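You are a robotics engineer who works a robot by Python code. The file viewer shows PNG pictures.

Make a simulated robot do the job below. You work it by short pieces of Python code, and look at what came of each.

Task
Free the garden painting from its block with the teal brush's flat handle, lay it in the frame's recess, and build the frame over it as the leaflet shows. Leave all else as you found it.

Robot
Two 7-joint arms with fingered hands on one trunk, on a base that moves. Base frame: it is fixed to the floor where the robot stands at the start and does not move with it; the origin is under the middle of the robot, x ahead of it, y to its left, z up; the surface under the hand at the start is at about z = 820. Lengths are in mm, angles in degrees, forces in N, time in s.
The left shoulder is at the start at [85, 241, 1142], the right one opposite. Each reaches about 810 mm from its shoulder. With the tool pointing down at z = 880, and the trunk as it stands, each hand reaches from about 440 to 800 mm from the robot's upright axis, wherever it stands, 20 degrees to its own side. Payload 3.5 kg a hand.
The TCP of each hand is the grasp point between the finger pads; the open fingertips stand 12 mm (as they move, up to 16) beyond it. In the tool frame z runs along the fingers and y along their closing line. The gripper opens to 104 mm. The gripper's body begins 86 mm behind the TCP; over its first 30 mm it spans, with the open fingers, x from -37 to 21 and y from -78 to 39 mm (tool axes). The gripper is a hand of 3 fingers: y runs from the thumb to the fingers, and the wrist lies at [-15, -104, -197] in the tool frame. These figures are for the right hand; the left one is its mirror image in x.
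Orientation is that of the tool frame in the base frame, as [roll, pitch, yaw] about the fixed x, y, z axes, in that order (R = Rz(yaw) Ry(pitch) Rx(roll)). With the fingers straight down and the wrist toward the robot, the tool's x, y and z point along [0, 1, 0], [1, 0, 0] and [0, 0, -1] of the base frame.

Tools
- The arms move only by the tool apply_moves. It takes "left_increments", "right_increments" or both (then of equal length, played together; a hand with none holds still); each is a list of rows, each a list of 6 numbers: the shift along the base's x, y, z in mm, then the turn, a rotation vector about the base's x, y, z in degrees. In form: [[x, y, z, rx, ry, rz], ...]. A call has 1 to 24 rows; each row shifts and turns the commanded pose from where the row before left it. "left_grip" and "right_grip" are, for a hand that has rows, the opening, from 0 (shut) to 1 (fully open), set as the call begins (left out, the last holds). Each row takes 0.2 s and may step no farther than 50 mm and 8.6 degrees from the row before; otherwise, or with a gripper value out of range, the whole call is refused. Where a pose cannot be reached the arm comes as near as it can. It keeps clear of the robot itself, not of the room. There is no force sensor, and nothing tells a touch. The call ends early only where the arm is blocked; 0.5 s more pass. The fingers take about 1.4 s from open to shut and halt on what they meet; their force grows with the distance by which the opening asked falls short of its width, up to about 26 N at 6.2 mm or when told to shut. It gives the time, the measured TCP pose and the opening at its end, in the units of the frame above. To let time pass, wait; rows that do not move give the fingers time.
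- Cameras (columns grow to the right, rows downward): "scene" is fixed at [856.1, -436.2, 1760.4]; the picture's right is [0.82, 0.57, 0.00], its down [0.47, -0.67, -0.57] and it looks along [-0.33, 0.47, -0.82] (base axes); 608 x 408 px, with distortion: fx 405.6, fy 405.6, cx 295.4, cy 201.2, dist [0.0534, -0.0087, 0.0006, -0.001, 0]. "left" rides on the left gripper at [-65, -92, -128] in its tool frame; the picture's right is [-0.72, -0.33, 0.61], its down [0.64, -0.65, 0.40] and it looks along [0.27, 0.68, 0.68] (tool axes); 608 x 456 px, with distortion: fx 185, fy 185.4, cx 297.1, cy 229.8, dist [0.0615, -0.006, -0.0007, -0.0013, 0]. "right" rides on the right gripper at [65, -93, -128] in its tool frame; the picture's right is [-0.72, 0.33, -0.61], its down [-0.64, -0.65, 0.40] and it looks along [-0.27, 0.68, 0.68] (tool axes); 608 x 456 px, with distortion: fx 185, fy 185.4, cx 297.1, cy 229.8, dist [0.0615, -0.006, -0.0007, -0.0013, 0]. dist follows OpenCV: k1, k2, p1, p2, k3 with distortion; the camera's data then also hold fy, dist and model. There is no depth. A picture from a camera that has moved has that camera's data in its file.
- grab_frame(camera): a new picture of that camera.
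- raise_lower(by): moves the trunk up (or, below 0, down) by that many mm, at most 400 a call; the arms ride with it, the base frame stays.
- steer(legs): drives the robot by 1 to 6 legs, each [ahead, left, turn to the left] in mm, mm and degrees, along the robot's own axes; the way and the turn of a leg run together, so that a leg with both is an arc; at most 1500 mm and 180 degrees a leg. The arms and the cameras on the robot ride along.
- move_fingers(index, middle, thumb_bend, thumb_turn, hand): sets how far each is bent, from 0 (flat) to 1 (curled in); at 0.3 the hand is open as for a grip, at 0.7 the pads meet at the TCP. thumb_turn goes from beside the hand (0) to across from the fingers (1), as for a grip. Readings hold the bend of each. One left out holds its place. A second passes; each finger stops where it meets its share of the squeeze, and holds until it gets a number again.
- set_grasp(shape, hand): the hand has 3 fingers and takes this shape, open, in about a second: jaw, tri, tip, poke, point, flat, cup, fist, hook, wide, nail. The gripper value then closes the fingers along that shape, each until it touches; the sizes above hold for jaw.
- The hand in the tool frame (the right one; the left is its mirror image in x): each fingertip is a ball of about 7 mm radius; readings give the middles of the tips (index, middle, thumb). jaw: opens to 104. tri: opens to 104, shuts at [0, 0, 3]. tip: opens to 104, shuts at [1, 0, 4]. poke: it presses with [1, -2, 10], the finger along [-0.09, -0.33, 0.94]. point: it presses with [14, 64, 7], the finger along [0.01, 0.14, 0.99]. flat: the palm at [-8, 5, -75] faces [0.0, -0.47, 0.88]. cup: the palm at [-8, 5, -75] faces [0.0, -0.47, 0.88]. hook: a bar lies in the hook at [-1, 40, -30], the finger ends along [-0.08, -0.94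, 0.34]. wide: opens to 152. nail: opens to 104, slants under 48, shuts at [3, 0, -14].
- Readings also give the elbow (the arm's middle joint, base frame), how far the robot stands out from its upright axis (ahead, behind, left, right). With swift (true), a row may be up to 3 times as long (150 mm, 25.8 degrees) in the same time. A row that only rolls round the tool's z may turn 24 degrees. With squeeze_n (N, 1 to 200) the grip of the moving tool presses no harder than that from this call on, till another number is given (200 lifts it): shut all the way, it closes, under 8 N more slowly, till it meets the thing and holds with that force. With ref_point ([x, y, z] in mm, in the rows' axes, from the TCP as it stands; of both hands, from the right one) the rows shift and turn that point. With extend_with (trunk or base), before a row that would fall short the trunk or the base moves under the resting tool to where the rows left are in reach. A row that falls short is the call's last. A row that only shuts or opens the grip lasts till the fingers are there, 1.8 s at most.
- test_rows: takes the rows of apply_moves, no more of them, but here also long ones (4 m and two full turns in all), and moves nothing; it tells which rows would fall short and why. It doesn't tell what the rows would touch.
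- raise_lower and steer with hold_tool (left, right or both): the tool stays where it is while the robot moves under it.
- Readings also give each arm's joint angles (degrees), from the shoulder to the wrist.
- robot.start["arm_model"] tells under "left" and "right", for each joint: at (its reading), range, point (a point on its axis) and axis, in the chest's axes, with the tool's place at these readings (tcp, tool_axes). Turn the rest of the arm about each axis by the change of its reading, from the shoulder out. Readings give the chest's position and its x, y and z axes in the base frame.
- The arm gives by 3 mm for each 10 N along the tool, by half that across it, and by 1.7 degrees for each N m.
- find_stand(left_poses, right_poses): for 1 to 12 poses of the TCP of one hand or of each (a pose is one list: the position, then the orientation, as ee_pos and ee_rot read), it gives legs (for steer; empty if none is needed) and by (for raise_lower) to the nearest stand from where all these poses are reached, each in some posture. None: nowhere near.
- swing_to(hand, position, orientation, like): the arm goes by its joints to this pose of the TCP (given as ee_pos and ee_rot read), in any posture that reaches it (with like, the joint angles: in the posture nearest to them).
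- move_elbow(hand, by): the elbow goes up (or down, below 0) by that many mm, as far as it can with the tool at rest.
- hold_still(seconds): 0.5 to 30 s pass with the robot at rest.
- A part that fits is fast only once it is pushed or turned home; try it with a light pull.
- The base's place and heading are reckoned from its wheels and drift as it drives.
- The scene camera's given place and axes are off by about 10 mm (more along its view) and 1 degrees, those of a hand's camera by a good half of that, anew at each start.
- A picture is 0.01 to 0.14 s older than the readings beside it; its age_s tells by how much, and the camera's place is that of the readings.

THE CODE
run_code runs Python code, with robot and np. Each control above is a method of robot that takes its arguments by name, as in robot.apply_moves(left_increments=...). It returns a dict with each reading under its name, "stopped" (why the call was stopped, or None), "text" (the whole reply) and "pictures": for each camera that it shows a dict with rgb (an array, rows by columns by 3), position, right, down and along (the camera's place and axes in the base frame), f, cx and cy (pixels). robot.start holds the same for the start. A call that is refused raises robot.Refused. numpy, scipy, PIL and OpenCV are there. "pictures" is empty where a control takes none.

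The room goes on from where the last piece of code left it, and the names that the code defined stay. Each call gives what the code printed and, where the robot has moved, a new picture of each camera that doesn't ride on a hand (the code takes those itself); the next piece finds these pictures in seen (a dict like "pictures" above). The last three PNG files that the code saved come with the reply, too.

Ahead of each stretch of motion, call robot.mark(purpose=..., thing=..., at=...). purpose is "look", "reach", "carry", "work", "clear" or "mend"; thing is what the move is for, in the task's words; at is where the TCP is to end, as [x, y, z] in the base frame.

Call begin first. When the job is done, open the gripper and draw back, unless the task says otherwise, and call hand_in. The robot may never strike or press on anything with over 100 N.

Request:
begin()

```text
The code runs in /workdir/runs/start0.
time: 0.0
left_ee_pos: [445.7, 353.2, 1158.4]
left_ee_rot: [179.9, 0.0, 90.1]
left_grip_width: 103.8
left_shape: jaw
left_bend: [0.3, 0.3, 0.3, 0.97]
left_fingertips: [[-5.8, 57.2, 2.8], [10.3, 58.6, 4.2], [-0.3, -58.7, 2.2]]
left_joint angles: [87.5, 62.8, -24.6, 116.1, 78.4, -115.2, 38.5]
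left_elbow: [234.8, 504.8, 1131.6]
right_ee_pos: [346.9, -2.4, 1159.0]
right_ee_rot: [179.9, -0.1, 90.0]
right_grip_width: 103.6
right_shape: jaw
right_bend: [0.3, 0.3, 0.3, 0.97]
right_fingertips: [[5.9, 57.4, 2.9], [-10.9, 59.6, 4.4], [-0.5, -58.6, 2.3]]
right_joint angles: [133.6, 12.5, -71.1, 118.4, 95.4, -107.6, 106.1]
right_elbow: [332.7, -280.5, 1311.4]
trunk travel left (down, up): [-240.0, 514.0]
robot x, y, heading: [-1.9, -2.5, 0.1]
stands out: [521.0, 240.0, 580.0, 346.0]
chest position: [65.1, 0.4, 1145.3]
chest axes: [[0.9835, 0.0, -0.1809], [0.0, 1.0, 0.0], [0.1809, 0.0, 0.9835]]
at 0 s; pictures: scene
```

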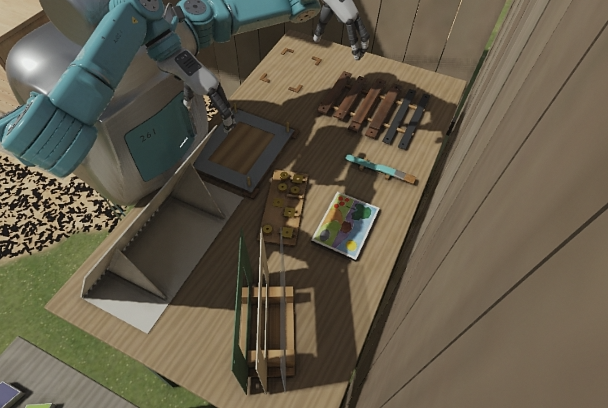

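```python
from PIL import Image
import cv2, json
print(robot.start.keys())
print(robot.start['pictures'].keys())
def save(p,name,scale=2,crop=None):
    im=Image.fromarray(p['rgb'])
    if crop: im=im.crop(crop)
    im=im.resize((int(im.width*scale),int(im.height*scale)),Image.LANCZOS)
    im.save(name)
P={}
for c in ['scene','left','right']:
    r=robot.grab_frame(camera=c)
    P[c]=r['pictures'][c]
    print(c,{k:v for k,v in P[c].items() if k!='rgb'})
save(P['scene'],'s.png',2.5);save(P['left'],'l.png',2);save(P['right'],'r.png',2)
print(robot.start['arm_model'])
```

```text
dict_keys(['stopped', 'text', 'time', 'left_ee_pos', 'left_ee_rot', 'left_grip_width', 'left_shape', 'left_bend', 'left_fingertips', 'left_joint angles', 'left_elbow', 'right_ee_pos', 'right_ee_rot', 'right_grip_width', 'right_shape', 'right_bend', 'right_fingertips', 'right_joint angles', 'right_elbow', 'trunk travel left (down, up)', 'robot x, y, heading', 'stands out', 'chest position', 'chest axes', 'pictures', 'arm_model'])
dict_keys(['scene', 'right', 'left'])
scene {'position': array([ 856.1, -436.2, 1760.4]), 'right': array([0.821, 0.571, 0.   ]), 'down': array([ 0.469 , -0.6743, -0.5704]), 'along': array([-0.3257,  0.4682, -0.8214]), 'f': 405.6, 'cx': 295.4, 'cy': 201.2, 'fy': 405.6, 'dist': array([ 0.0534, -0.0087,  0.0006, -0.001 ,  0.    ]), 'model': 'radial', 'age_s': 0.07}
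left {'position': array([ 352.9,  286.5, 1288.2]), 'right': array([-0.3254, -0.7191, -0.614 ]), 'down': array([-0.6524,  0.6408, -0.4046]), 'along': array([ 0.6844,  0.269 , -0.6777]), 'f': 185.0, 'cx': 297.1, 'cy': 229.8, 'fy': 185.4, 'dist': array([ 0.0615, -0.006 , -0.0007, -0.0013,  0.    ]), 'model': 'radial', 'age_s': 0.094}
right {'position': array([ 253.7,   64.9, 1286.6]), 'right': array([ 0.3272, -0.7189,  0.6133]), 'down': array([-0.6524, -0.6414, -0.4037]), 'along': array([ 0.6836, -0.268 , -0.6789]), 'f': 185.0, 'cx': 297.1, 'cy': 229.8, 'fy': 185.4, 'dist': array([ 0.0615, -0.006 , -0.0007, -0.0013,  0.    ]), 'model': 'radial', 'age_s': 0.078}
{'left': {'at': [87.52, 62.81, -24.61, 116.15, 78.4, -115.17, 38.47], 'range': [[-66.0, 170.0], [-23.0, 147.0], [-147.0, 147.0], [2.0, 144.0], [-164.0, 164.0], [-115.0, 115.0], [-172.0, 172.0]], 'point': [[20.0, 173.5, 0.0], [20.0, 240.5, 0.0], [61.3, 321.0, -1.8], [169.5, 503.3, 19.7], [201.2, 473.7, 102.6], [232.7, 367.2, 255.9], [273.2, 367.2, 218.7]], 'axis': [[0.0, -1.0, 0.0], [0.0432, 0.0, 0.9991], [-0.4565, -0.8895, 0.0197], [0.79, -0.4155, -0.4509], [-0.1662, 0.5628, -0.8097], [-0.4193, -0.7835, -0.4585], [-0.7371, -0.001, 0.6758]], 'slides': [False, False, False, False, False, False, False], 'tcp': [371.3, 352.3, 81.0], 'tool_axes': [[-0.0014, 1.0, 0.0], [0.9833, 0.0013, 0.182], [0.182, 0.0003, -0.9833]]}, 'right': {'at': [133.61, 12.49, -71.09, 118.36, 95.44, -107.62, 106.08], 'range': [[-66.0, 170.0], [-23.0, 147.0], [-147.0, 147.0], [2.0, 144.0], [-164.0, 164.0], [-115.0, 115.0], [-172.0, 172.0]], 'point': [[20.0, -173.5, 0.0], [20.0, -240.5, 0.0], [84.0, -260.1, 60.9], [231.0, -279.2, 213.9], [212.1, -190.5, 237.0], [135.9, -17.2, 239.1], [176.4, -17.2, 201.8]], 'axis': [[0.0, -1.0, 0.0], [0.6898, 0.0, -0.724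], [0.7069, -0.2163, 0.6735], [-0.7033, -0.3164, 0.6366], [-0.4021, 0.9155, 0.0108], [0.6503, 0.2772, 0.7073], [0.7361, 0.0006, -0.6769]], 'slides': [False, False, False, False, False, False, False], 'tcp': [274.3, -2.0, 63.9], 'tool_axes': [[-0.0006, 1.0, 0.0002], [0.9836, 0.0006, 0.1805], [0.1805, 0.0003, -0.9836]]}}
at 0 s; pictures: s.png, l.png, r.png
```

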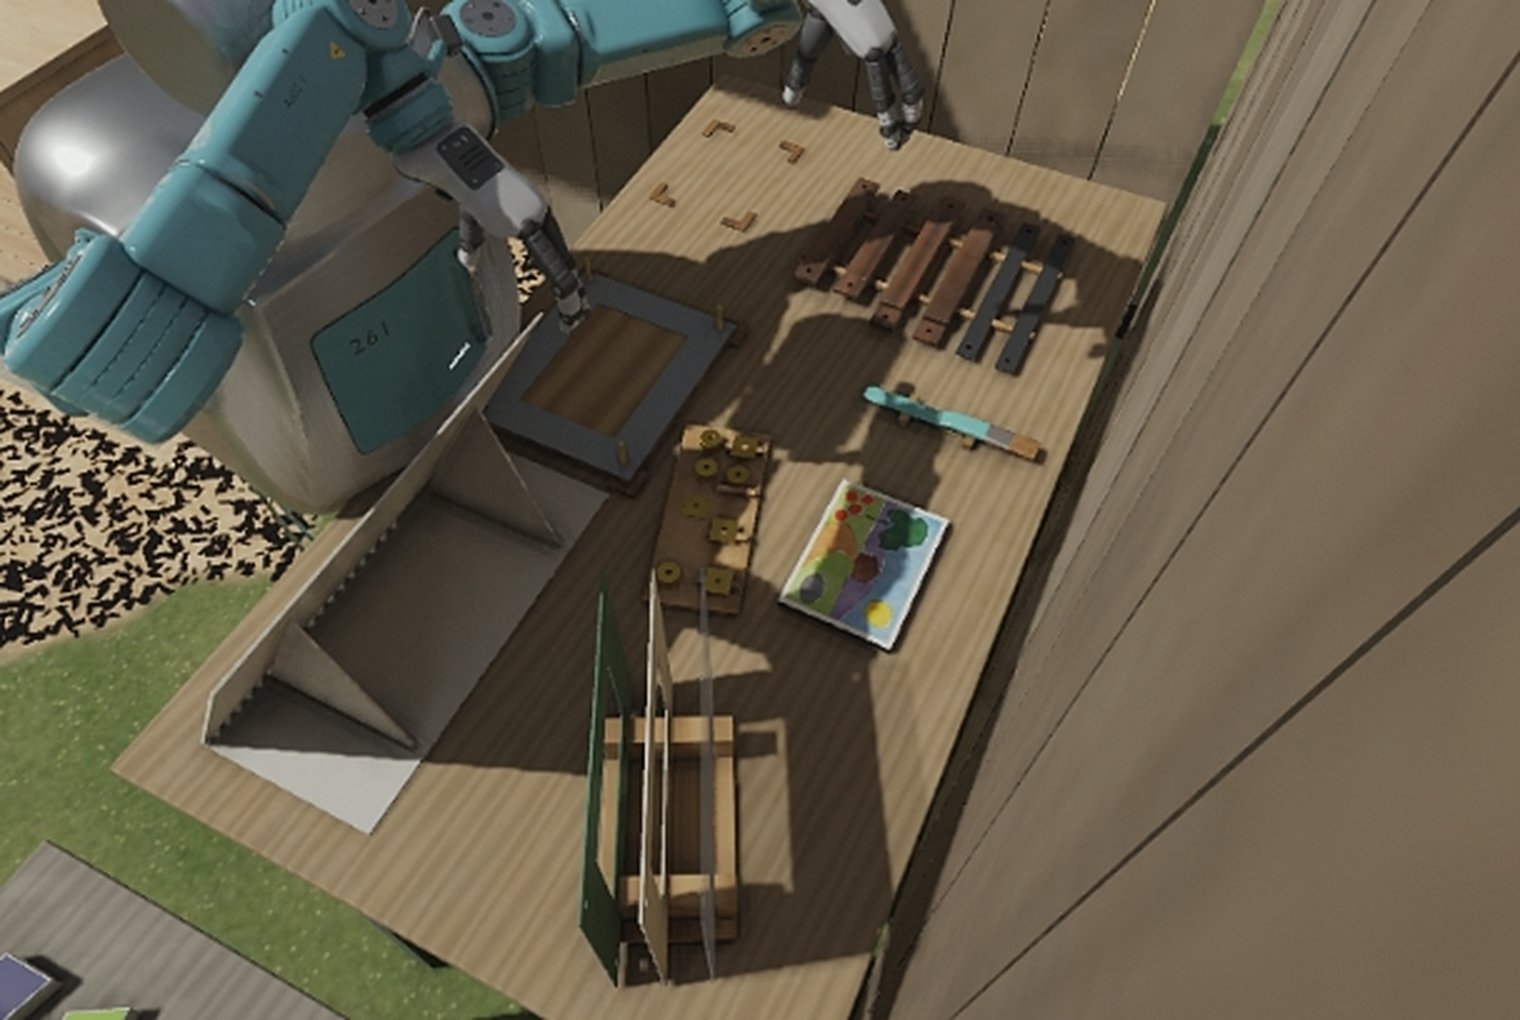

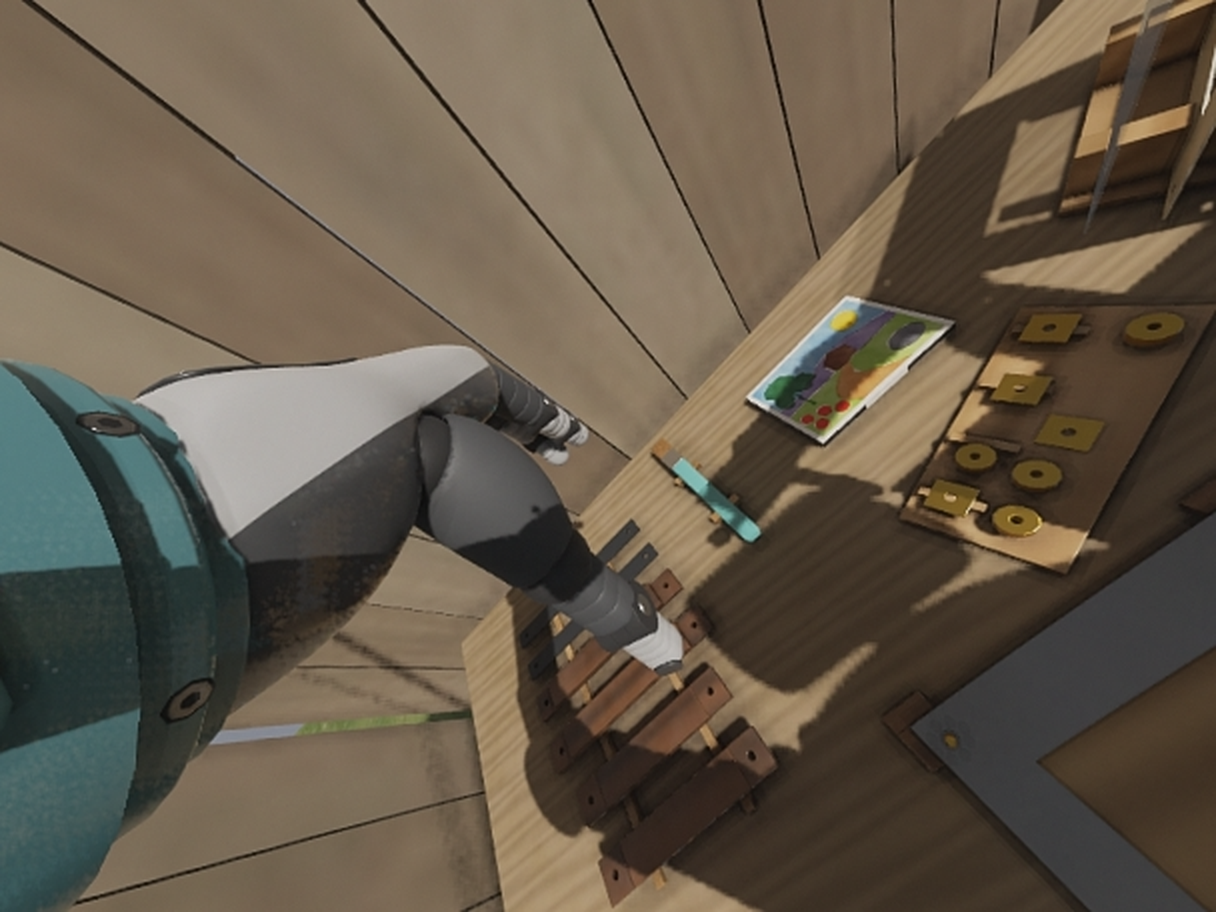

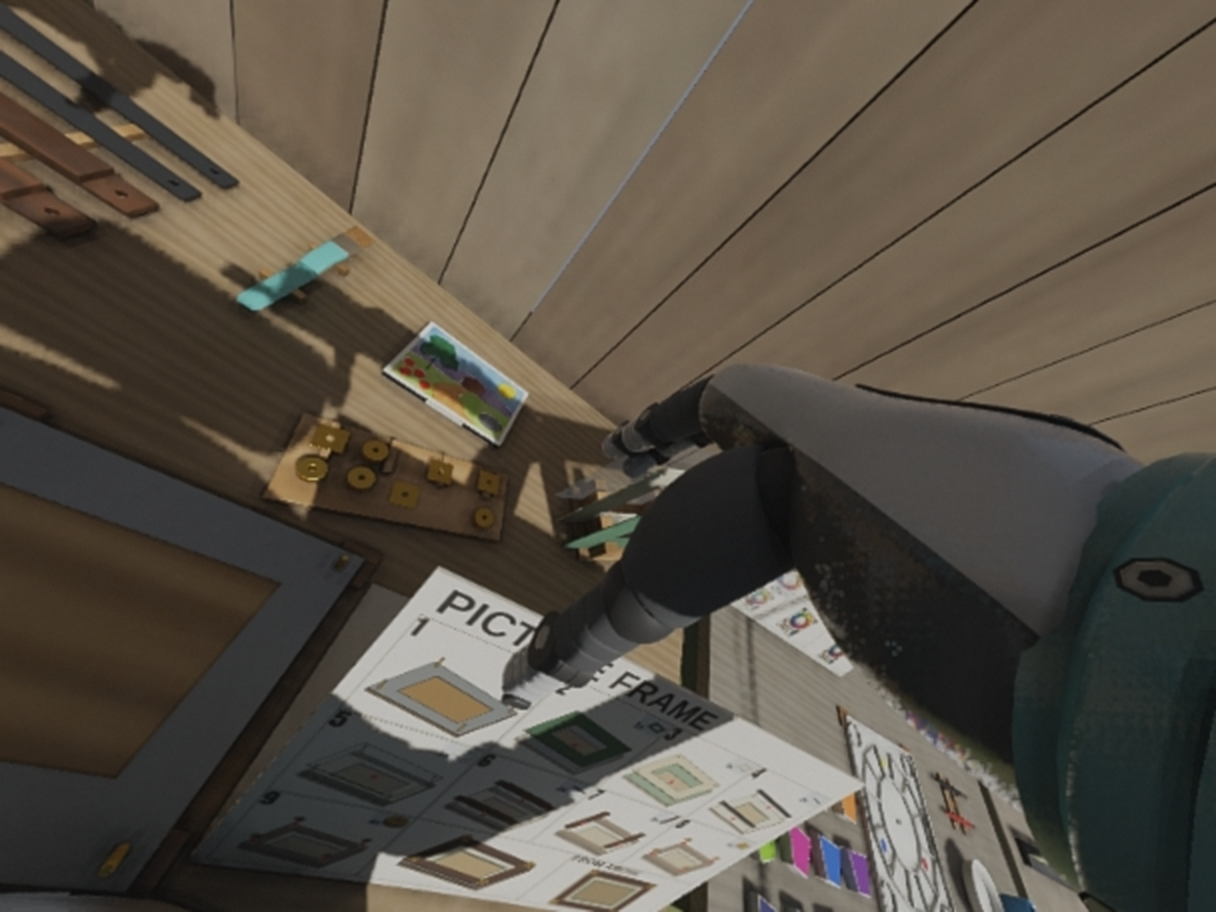

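```python
from scipy.spatial.transform import Rotation as Rot
def Kof(p): return np.array([[p['f'],0,p['cx']],[0,p.get('fy',p['f']),p['cy']],[0,0,1.]])
def Rof(p): return np.array([p['right'],p['down'],p['along']])
def ray(p,uv):
    uv=np.array(uv,float).reshape(-1,1,2)
    n=cv2.undistortPointsIter(uv,Kof(p),np.array(p['dist'],float),None,None,(cv2.TERM_CRITERIA_COUNT|cv2.TERM_CRITERIA_EPS,50,1e-9)).reshape(-1,2)
    d=np.c_[n,np.ones(len(n))]@Rof(p)
    return d/np.linalg.norm(d,axis=1)[:,None]
def onz(p,uv,z):
    d=ray(p,uv);o=np.array(p['position'])
    t=(z-o[2])/d[:,2]
    return o+d*t[:,None]
def proj(p,X):
    X=np.array(X,float).reshape(-1,3)
    c=(X-np.array(p['position']))@Rof(p).T
    x=c[:,0]/c[:,2];y=c[:,1]/c[:,2]
    k1,k2,p1,p2,k3=p['dist']
    r2=x*x+y*y
    f=1+k1*r2+k2*r2*r2+k3*r2**3
    xd=x*f+2*p1*x*y+p2*(r2+2*x*x);yd=y*f+p1*(r2+2*y*y)+2*p2*x*y
    u=p['f']*xd+p['cx'];v=p.get('fy',p['f'])*yd+p['cy']
    bad=(c[:,2]<=0)|(r2>7)
    u[bad]=-1000;v[bad]=-1000
    return np.c_[u,v]
def tri(obs):
    A=np.zeros((3,3));b=np.zeros(3);L=[]
    for p,uv in obs:
        d=ray(p,uv)[0];o=np.array(p['position']);M=np.eye(3)-np.outer(d,d);A+=M;b+=M@o;L.append((M,o))
    X=np.linalg.solve(A,b)
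    return X,[round(float(np.linalg.norm(M@(X-o))),1) for M,o in L]
def plane_img(p,O,U,V,w,h,s):
    # O origin; U,V unit vecs for columns, rows ; s px per mm
    uu,vv=np.meshgrid(np.arange(int(w*s))/s,np.arange(int(h*s))/s)
    X=np.array(O,float)+uu[...,None]*np.array(U,float)+vv[...,None]*np.array(V,float)
    m=proj(p,X.reshape(-1,3)).reshape(uu.shape+(2,)).astype(np.float32)
    return cv2.remap(p['rgb'],m[...,0],m[...,1],cv2.INTER_CUBIC)
def topview(p,z,x0,x1,y0,y1,s=2,grid=50,gam=1.0):
    # up = +x , left = +y
    im=plane_img(p,[x1,y1,z],[0,-1,0],[-1,0,0],y1-y0,x1-x0,s)
    if gam!=1: im=(255*(im/255.)**gam).astype(np.uint8)
    im=np.ascontiguousarray(im)
    if grid:
        for x in np.arange(np.ceil(x0/grid)*grid,x1+1,grid):
            r=int(round((x1-x)*s)); cv2.line(im,(0,r),(12,r),(255,0,0),1); cv2.putText(im,str(int(x)),(14,r+4),0,0.4,(255,255,0),1)
            for y in np.arange(np.ceil(y0/grid)*grid,y1+1,grid):
                c=int(round((y1-y)*s)); cv2.drawMarker(im,(c,r),(255,0,0),cv2.MARKER_CROSS,6,1)
        for y in np.arange(np.ceil(y0/grid)*grid,y1+1,grid):
            c=int(round((y1-y)*s)); cv2.putText(im,str(int(y)),(c-12,12),0,0.4,(255,255,0),1)
    return im
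def sv(im,name): Image.fromarray(im).save(name)
sv(topview(P['scene'],820,150,900,-700,650,1.2),'a.png')
sv(topview(P['left'],820,150,900,-700,650,1.2),'b.png')
save(P['right'],'c.png',4.5,(80,270,450,456))
```

```text
at 0 s; pictures: a.png, b.png, c.png
```

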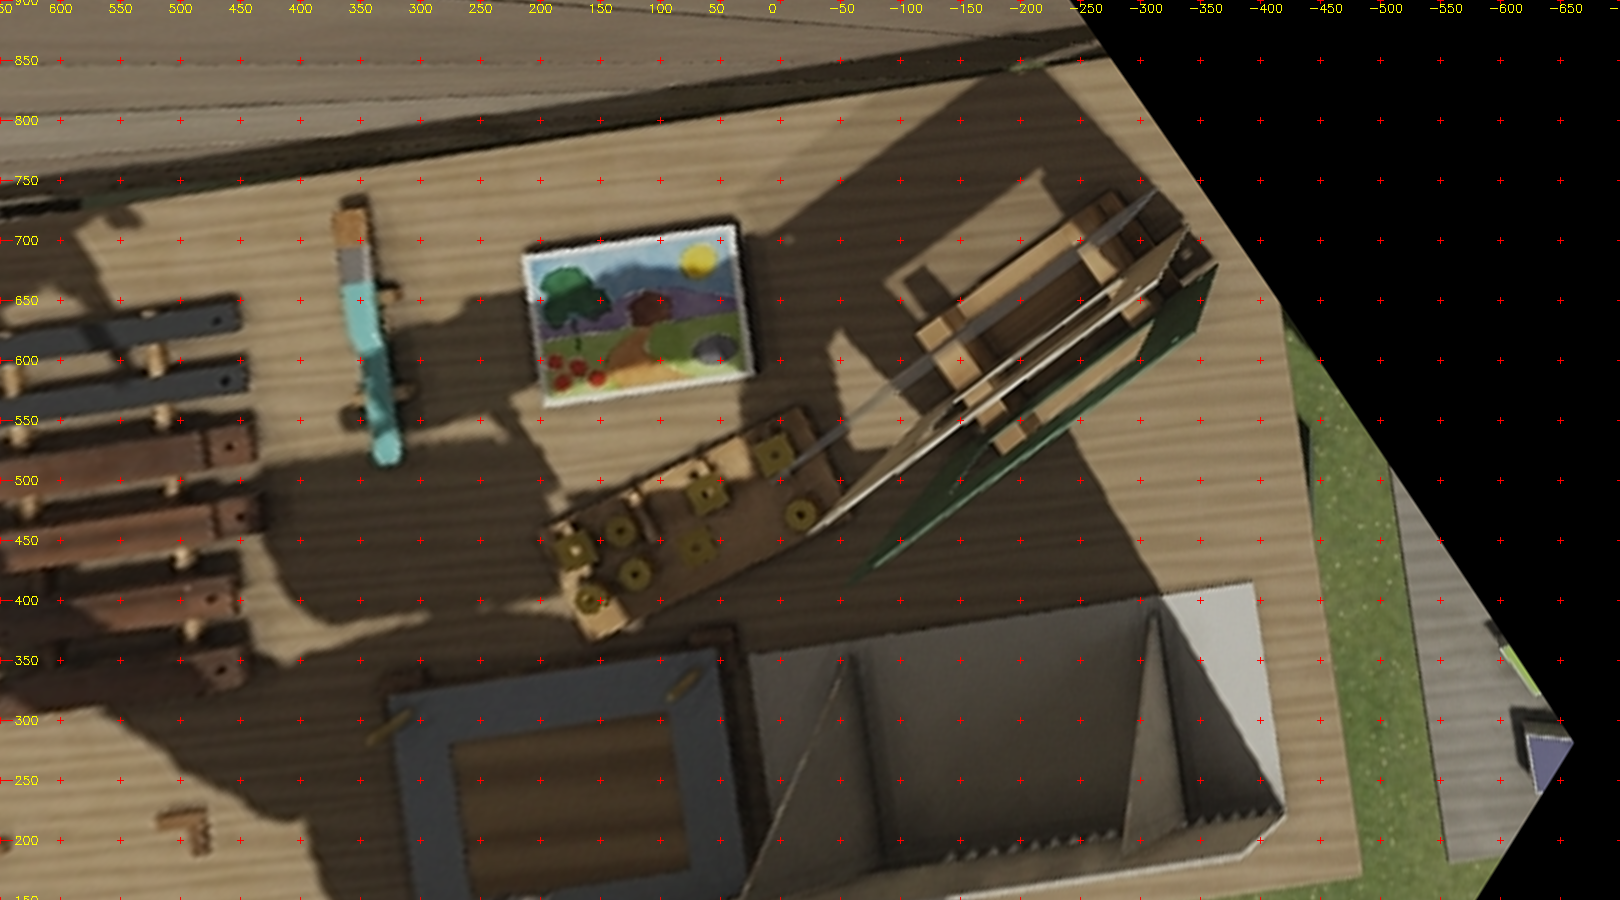

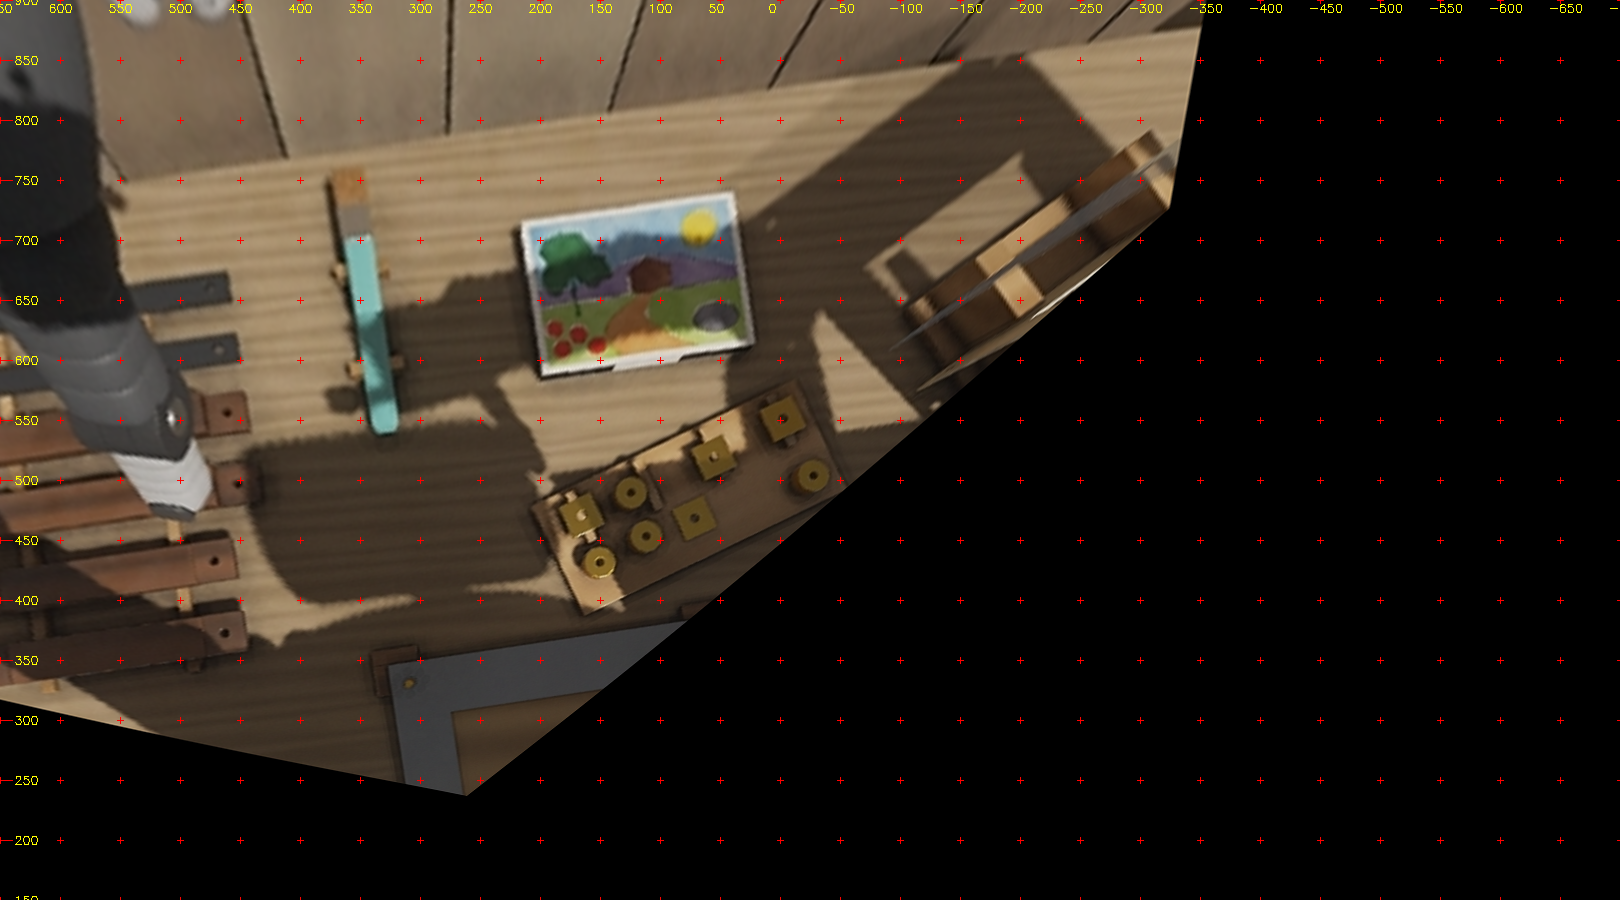

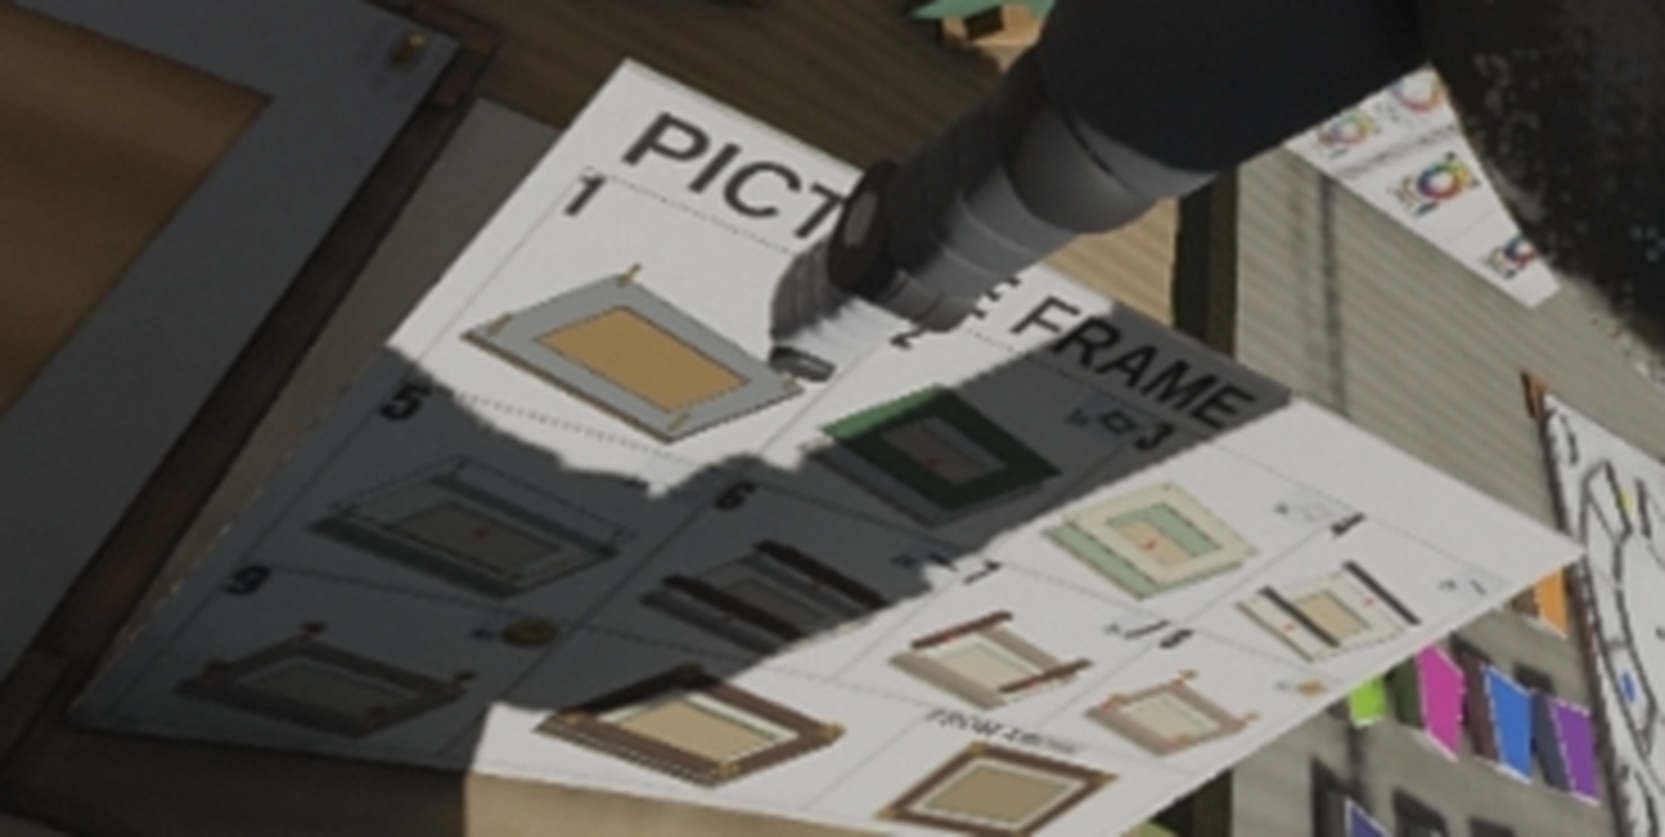

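```python
S=P['scene'];L=P['left'];R_=P['right']
TL=tri([(S,(217.2,125.2)),(R_,(219.3,282.6))]);TR=tri([(S,(84,278)),(R_,(431.5,392.3))])
print(TL,TR, onz(R_,(95,429),820), onz(S,(81.2,297.2),820))
tl=TL[0];tr=TR[0];bl=onz(R_,(95,429),820)[0]
U=(tr-tl)/np.linalg.norm(tr-tl);V=bl-tl;print(np.linalg.norm(tr-tl),np.linalg.norm(V),U@V/np.linalg.norm(V));V/=np.linalg.norm(V)
fr=[robot.grab_frame(camera='right')['pictures']['right'] for i in range(8)]
Ravg=dict(fr[0]);Ravg['rgb']=np.mean([f['rgb'] for f in fr],0).astype(np.uint8)
print([np.abs(f['rgb'].astype(int)-fr[0]['rgb']).mean() for f in fr])
im=plane_img(Ravg,tl-10*U-10*V,U,V,460,330,3.4)
sv((255*(im/255.)**0.6).astype(np.uint8),'a.png')
sv(topview(S,820,-700,500,-900,900,0.8,100),'b.png')
```

```text
(array([ 319.73248291,   29.34204242, 1083.59426705]), [7.9, 7.9]) (array([ 379.6227967 , -396.76731884, 1079.81153981]), [6.5, 6.5]) [[175.99719428  14.21223242 820.        ]] [[ 222.72759849 -421.05455146  820.        ]]
430.31424153543696 300.61716845604104 -0.009000417519291815
[np.float64(0.0), np.float64(5.093864217836257), np.float64(1.5303398641889812), np.float64(9.257627346875962), np.float64(5.262020525546322), np.float64(3.110655442059095), np.float64(6.5074854763004), np.float64(9.579341720529394)]
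at 0 s; pictures: a.png, b.png
```

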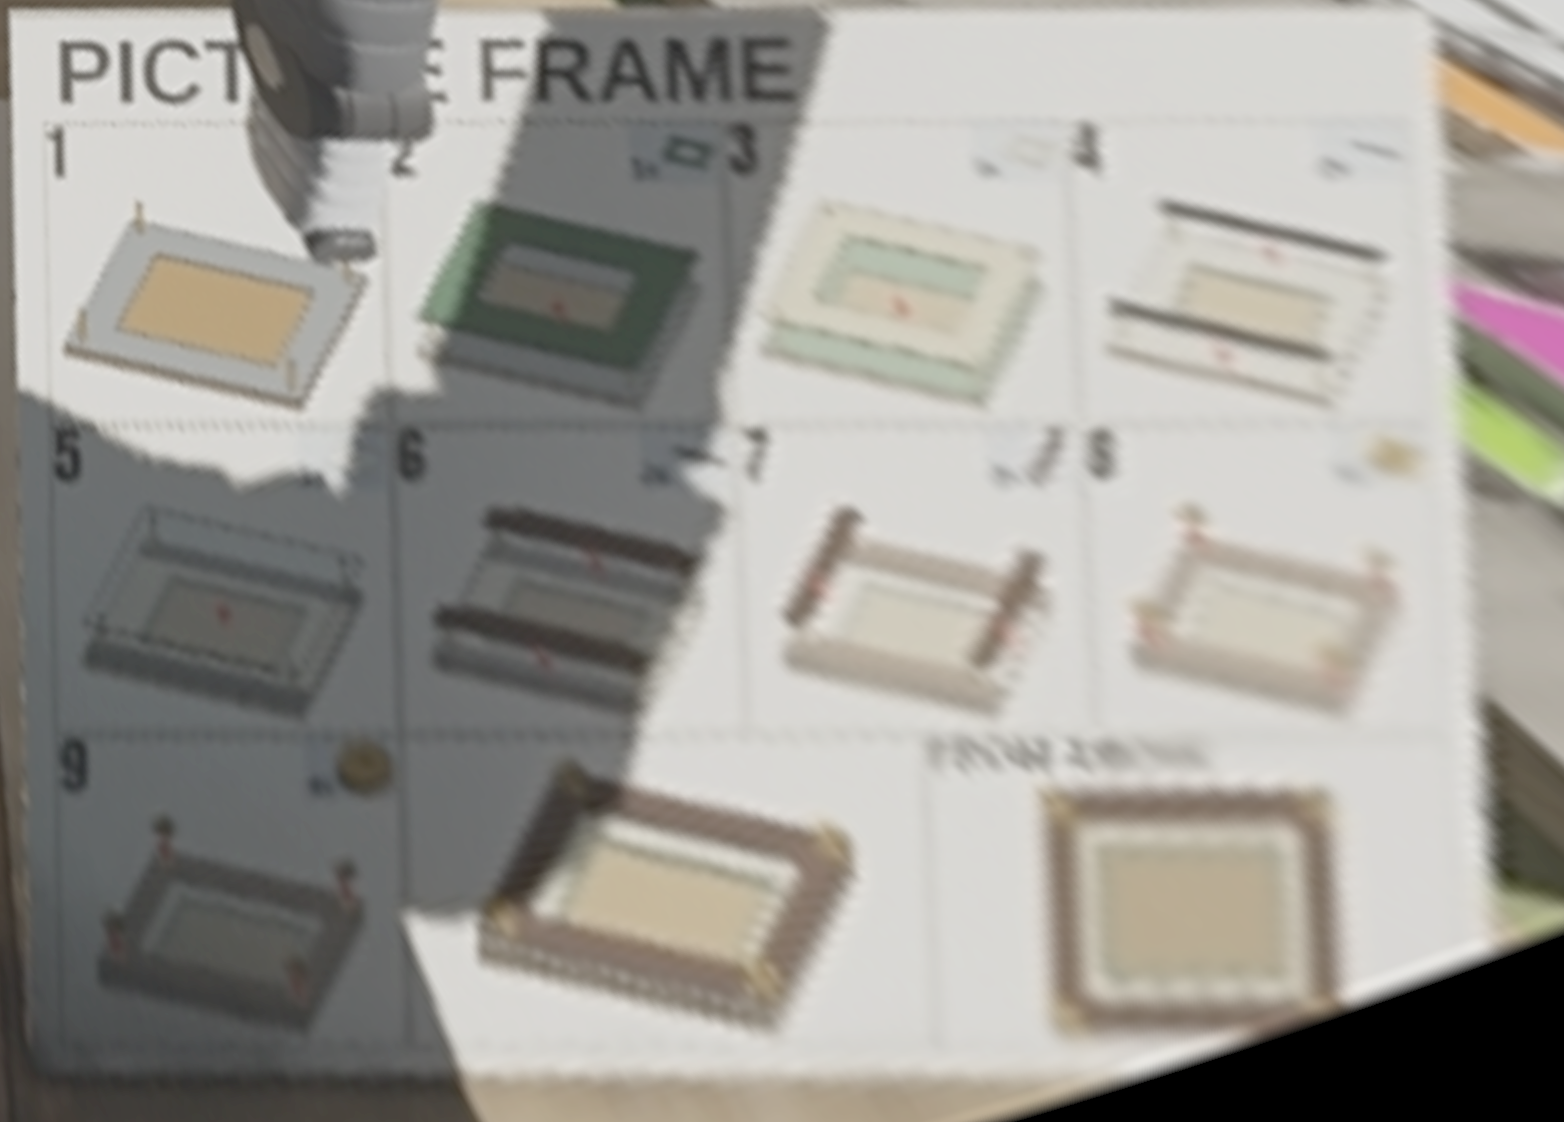

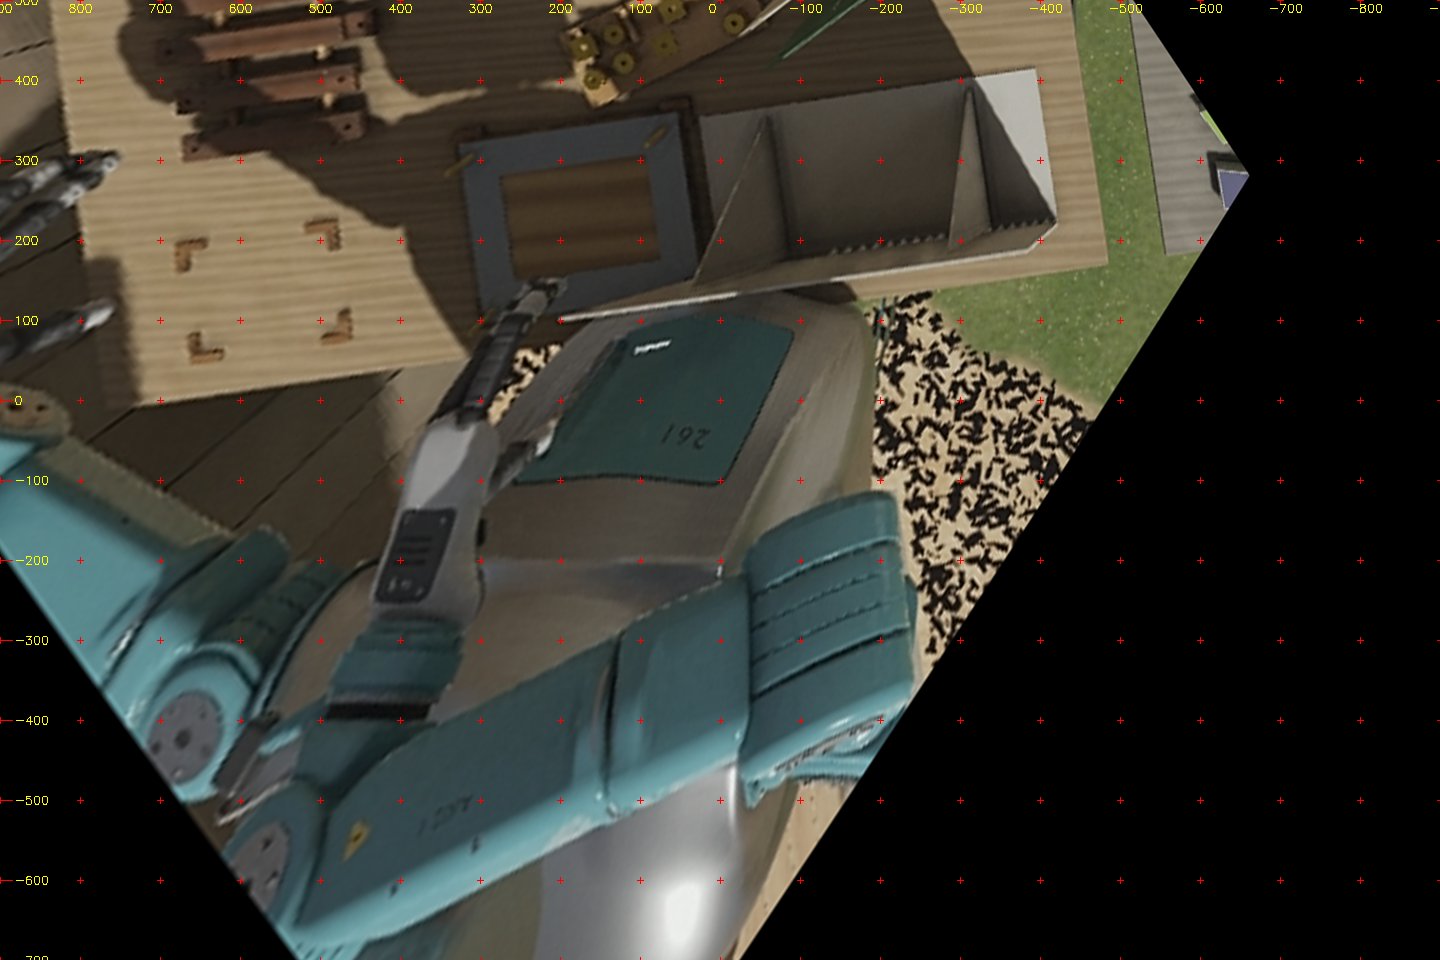

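```python
def grab(c,n=6):
    fr=[robot.grab_frame(camera=c)['pictures'][c] for i in range(n)]
    p=dict(fr[-1]);p['rgb']=np.clip(np.mean([f['rgb'] for f in fr],0)+0.5,0,255).astype(np.uint8)
    return p
def zoom(p,box,s,gam=0.8,tick=10):
    x0,y0,x1,y1=box
    # pixel centre (u,v) is drawn at ((u-x0)*s,(v-y0)*s)
    uu,vv=np.meshgrid(x0+np.arange(int((x1-x0)*s))/s,y0+np.arange(int((y1-y0)*s))/s)
    im=cv2.remap(p['rgb'],uu.astype(np.float32),vv.astype(np.float32),cv2.INTER_CUBIC)
    im=np.ascontiguousarray((255*(im/255.)**gam).astype(np.uint8))
    if tick:
        for u in np.arange(np.ceil(x0/tick)*tick,x1,tick):
            c=int(round((u-x0)*s));cv2.line(im,(c,0),(c,6),(255,0,0),1);cv2.putText(im,str(int(u)),(c-12,17),0,0.38,(255,255,0),1)
        for v in np.arange(np.ceil(y0/tick)*tick,y1,tick):
            r=int(round((v-y0)*s));cv2.line(im,(0,r),(6,r),(255,0,0),1);cv2.putText(im,str(int(v)),(8,r+4),0,0.38,(255,255,0),1)
    return im
S0=grab('scene',10);L0=grab('left',10);R0=grab('right',10)
sv(zoom(L0,(315,135,490,285),8),'a.png')
sv(zoom(S0,(245,140,425,270),8),'b.png')
sv(zoom(R0,(105,100,340,290),6),'c.png')
```

```text
at 0 s; pictures: a.png, b.png, c.png
```

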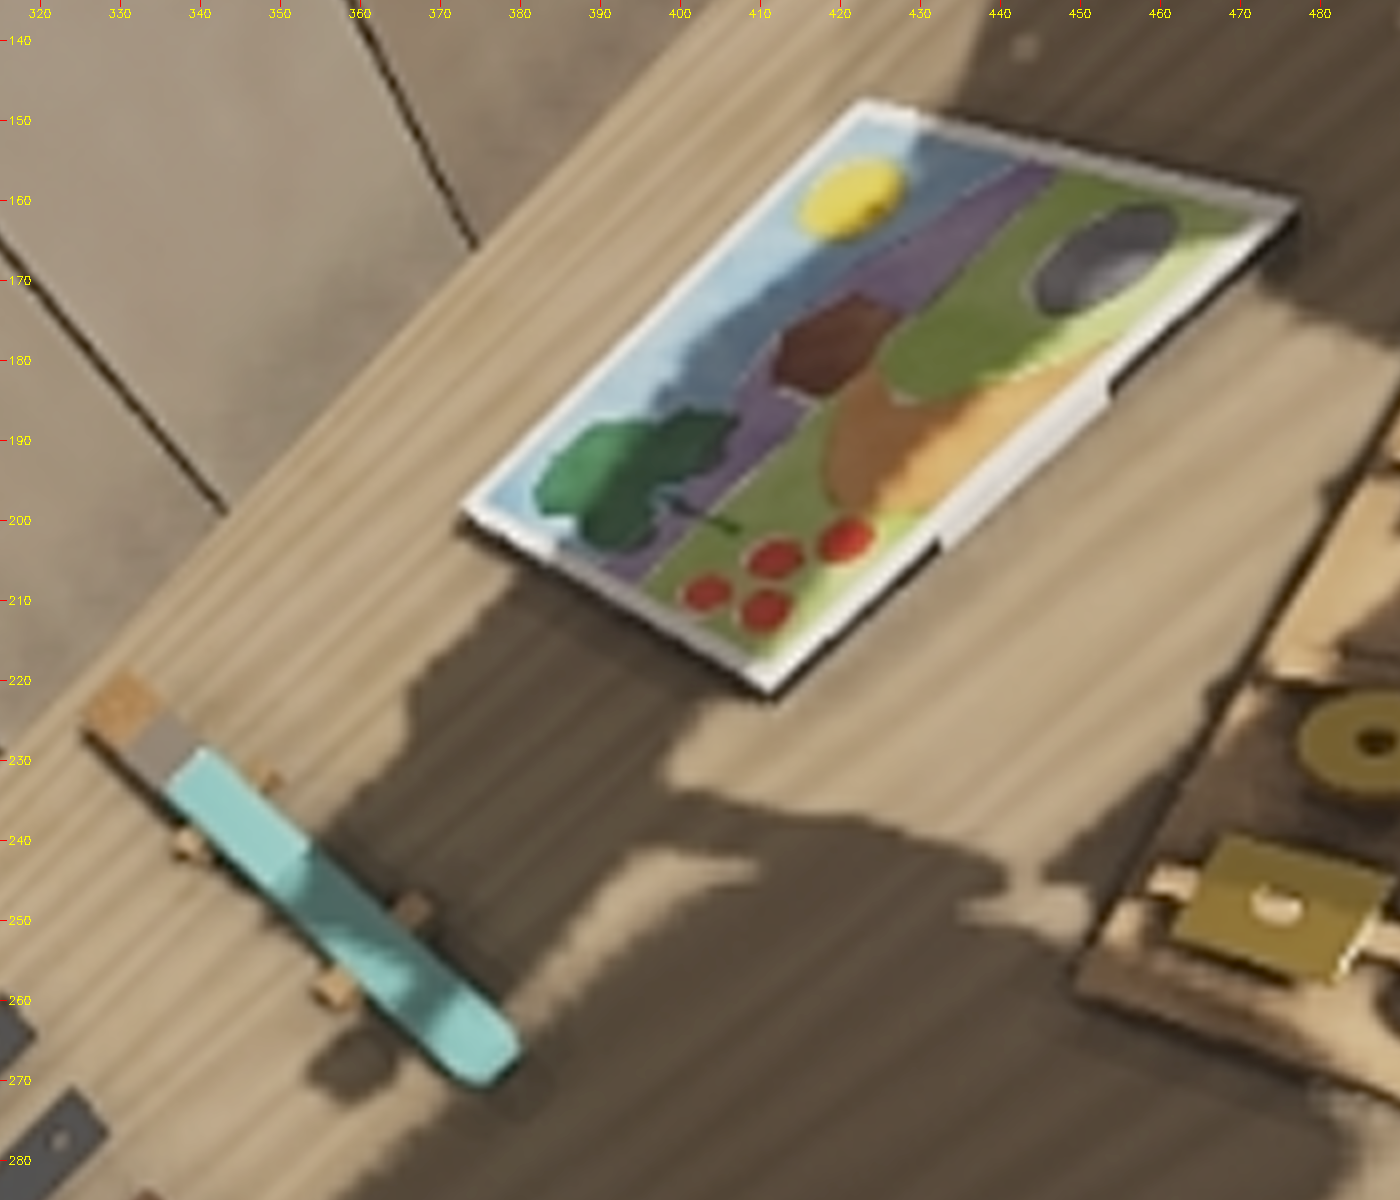

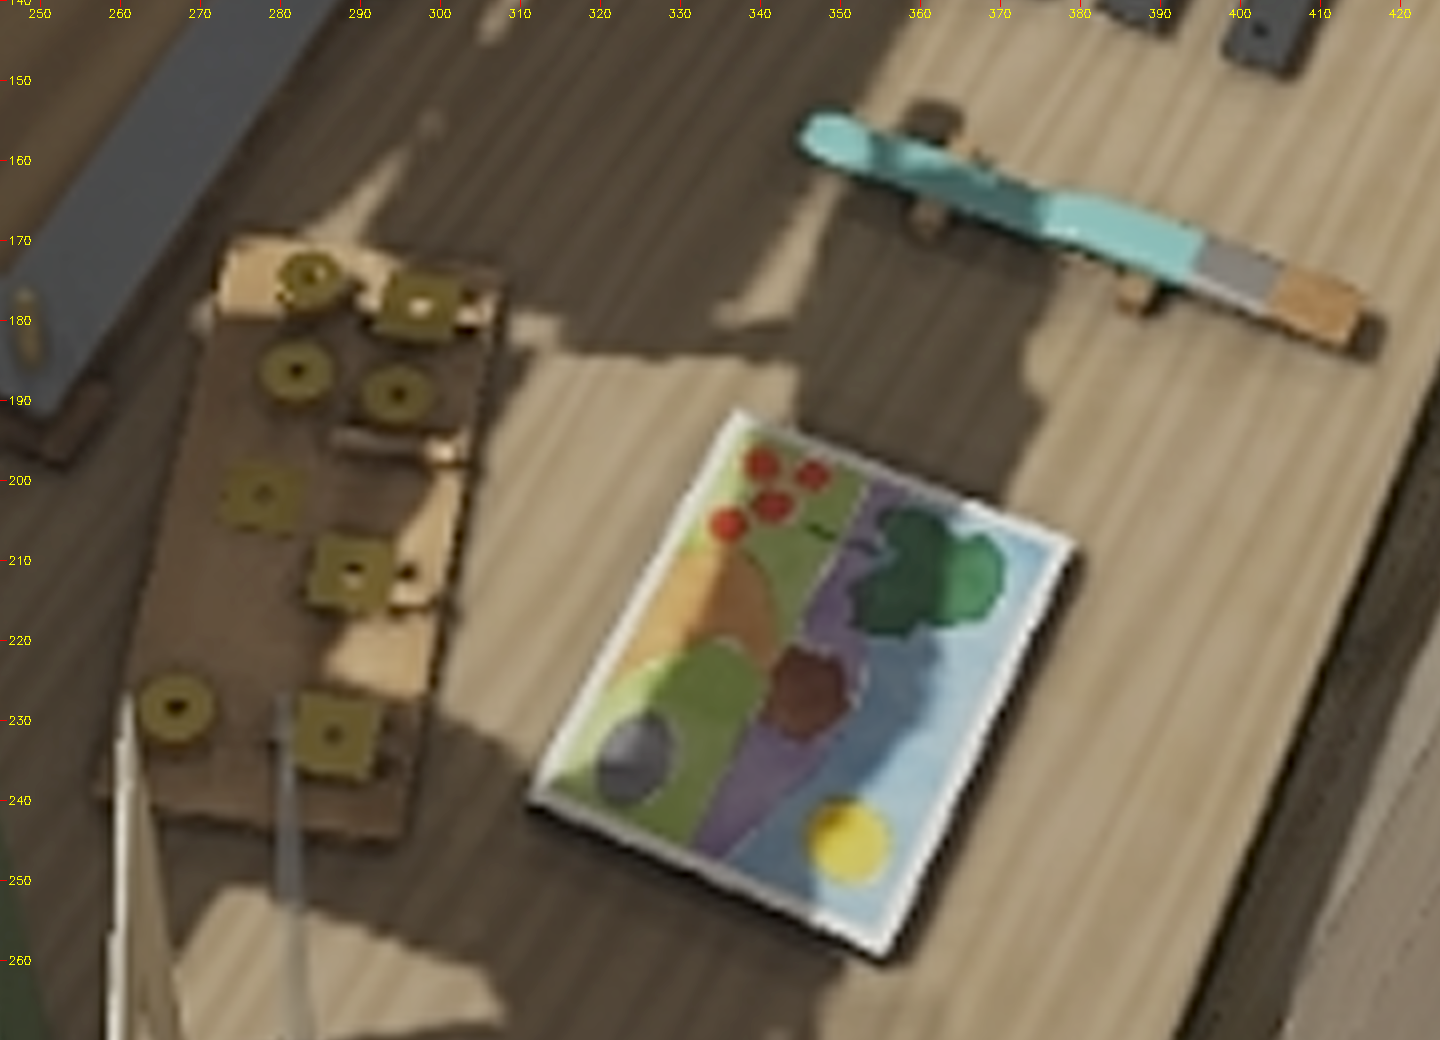

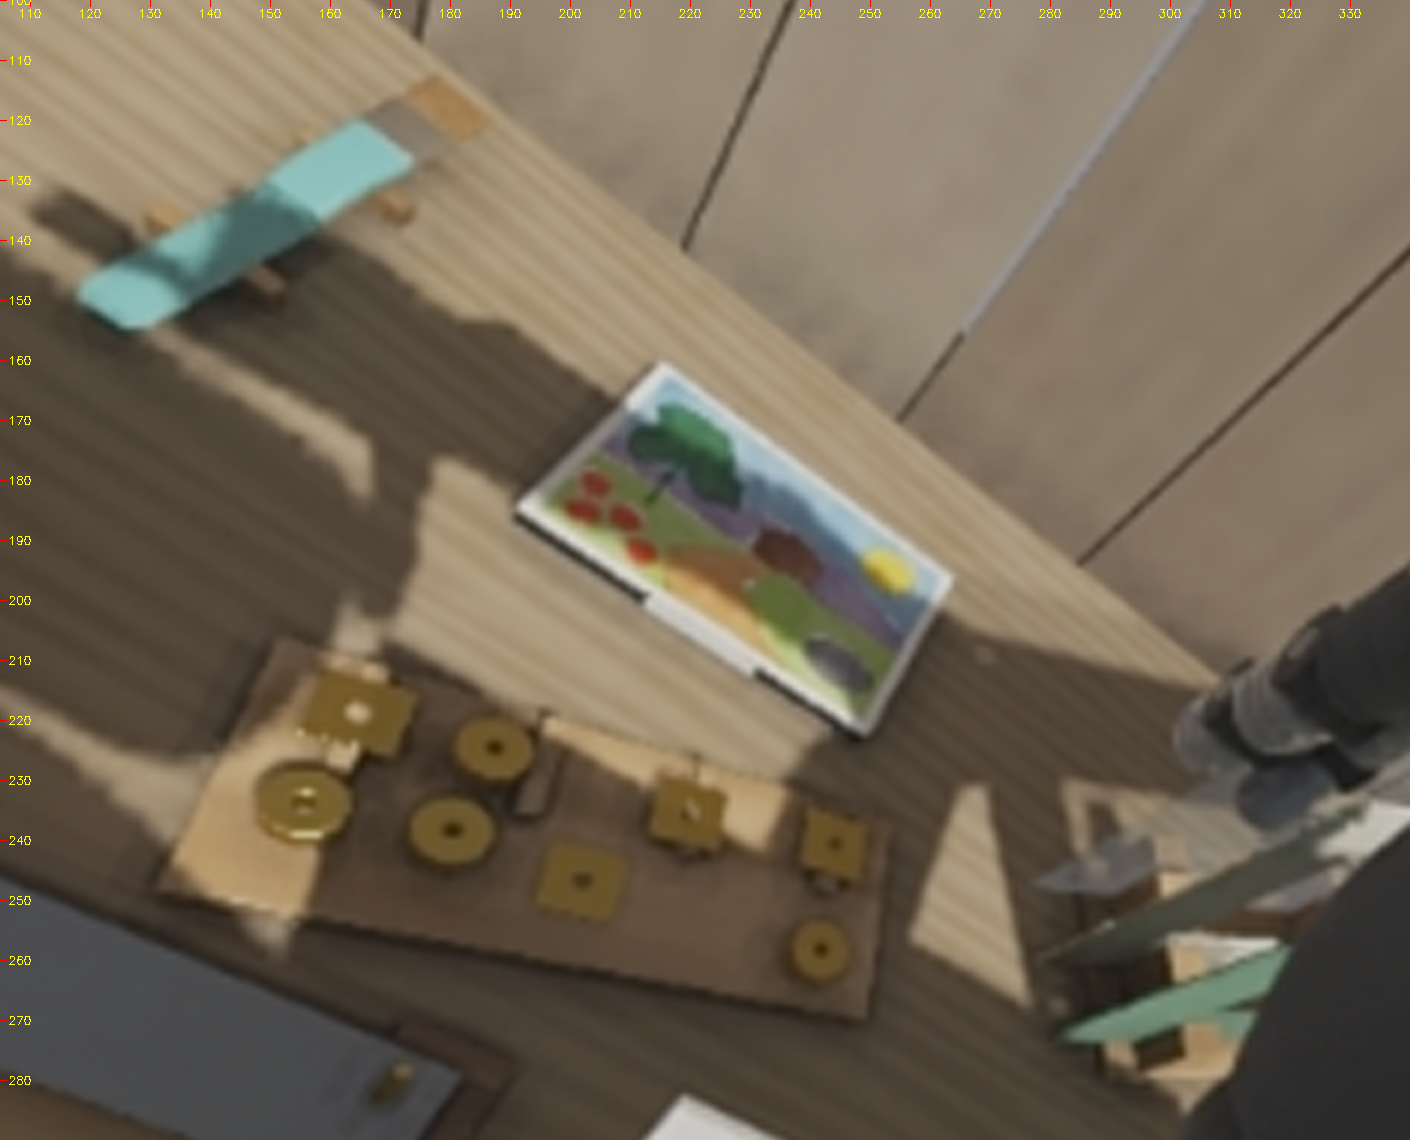

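```python
sv(zoom(S0,(215,215,325,405),6),'a.png')
sv(zoom(S0,(185,60,440,205),6),'b.png')
sv(zoom(L0,(430,0,608,300),4.5),'c.png')
pts={'pNL':[(S0,(337.2,190.9)),(L0,(411.2,221.6)),(R0,(190.8,185.1))],
'pNR':[(S0,(311.0,239.5)),(L0,(477.4,160.3)),(R0,(249.3,222.2))],
'pFR':[(S0,(355.7,259.5)),(L0,(422.8,146.8)),(R0,(264.0,196.2))],
'pFL':[(S0,(379.5,207.7)),(L0,(372.4,198.5)),(R0,(215.4,159.8))],
'sun':[(S0,(351,245.2)),(L0,(421.5,160)),(R0,(252.9,195.0))],
'btip':[(S0,(345,156)),(L0,(378.2,268.5)),(R0,(121,152.6))],
'plA':[(S0,(297.5,178.1)),(L0,(474.5,248.2)),(R0,(164.5,218.6))],
'nutB':[(S0,(294.7,189.1)),(L0,(486.8,227.7)),(R0,(187.3,224.5))],
}
for k,o in pts.items(): print(k,np.round(tri(o)[0],1),tri(o)[1],np.round(tri(o[1:])[0],1),tri(o[1:])[1])
```

```text
pNL [571.1 198.5 835.7] [11.2, 8.0, 5.2] [575.2 203.1 836. ] [3.6, 3.6]
pNR [598.6  26.7 833. ] [12.8, 7.7, 6.8] [601.2  32.4 836.4] [3.2, 3.2]
pFR [722.1  43.4 833.6] [12.3, 7.3, 6.2] [724.3  48.8 837. ] [2.5, 2.5]
pFL [694.9 216.7 836.5] [11.3, 6.2, 6.3] [694.4 221.  842.5] [2.2, 2.2]
sun [691.6  72.2 833.6] [12.4, 7.4, 6.2] [694.2  77.5 836.6] [2.6, 2.6]
btip [522.8 321.3 840.4] [11.9, 8.7, 5.7] [527.  326.9 840.4] [4.1, 4.1]
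plA [457.1 168.7 841.4] [12.6, 8.9, 6.8] [460.8 173.8 843.6] [4.6, 4.6]
nutB [474.5 130.3 843.8] [12.9, 8.8, 6.8] [478.4 135.6 845.9] [4.2, 4.2]
at 0 s; pictures: a.png, b.png, c.png
```

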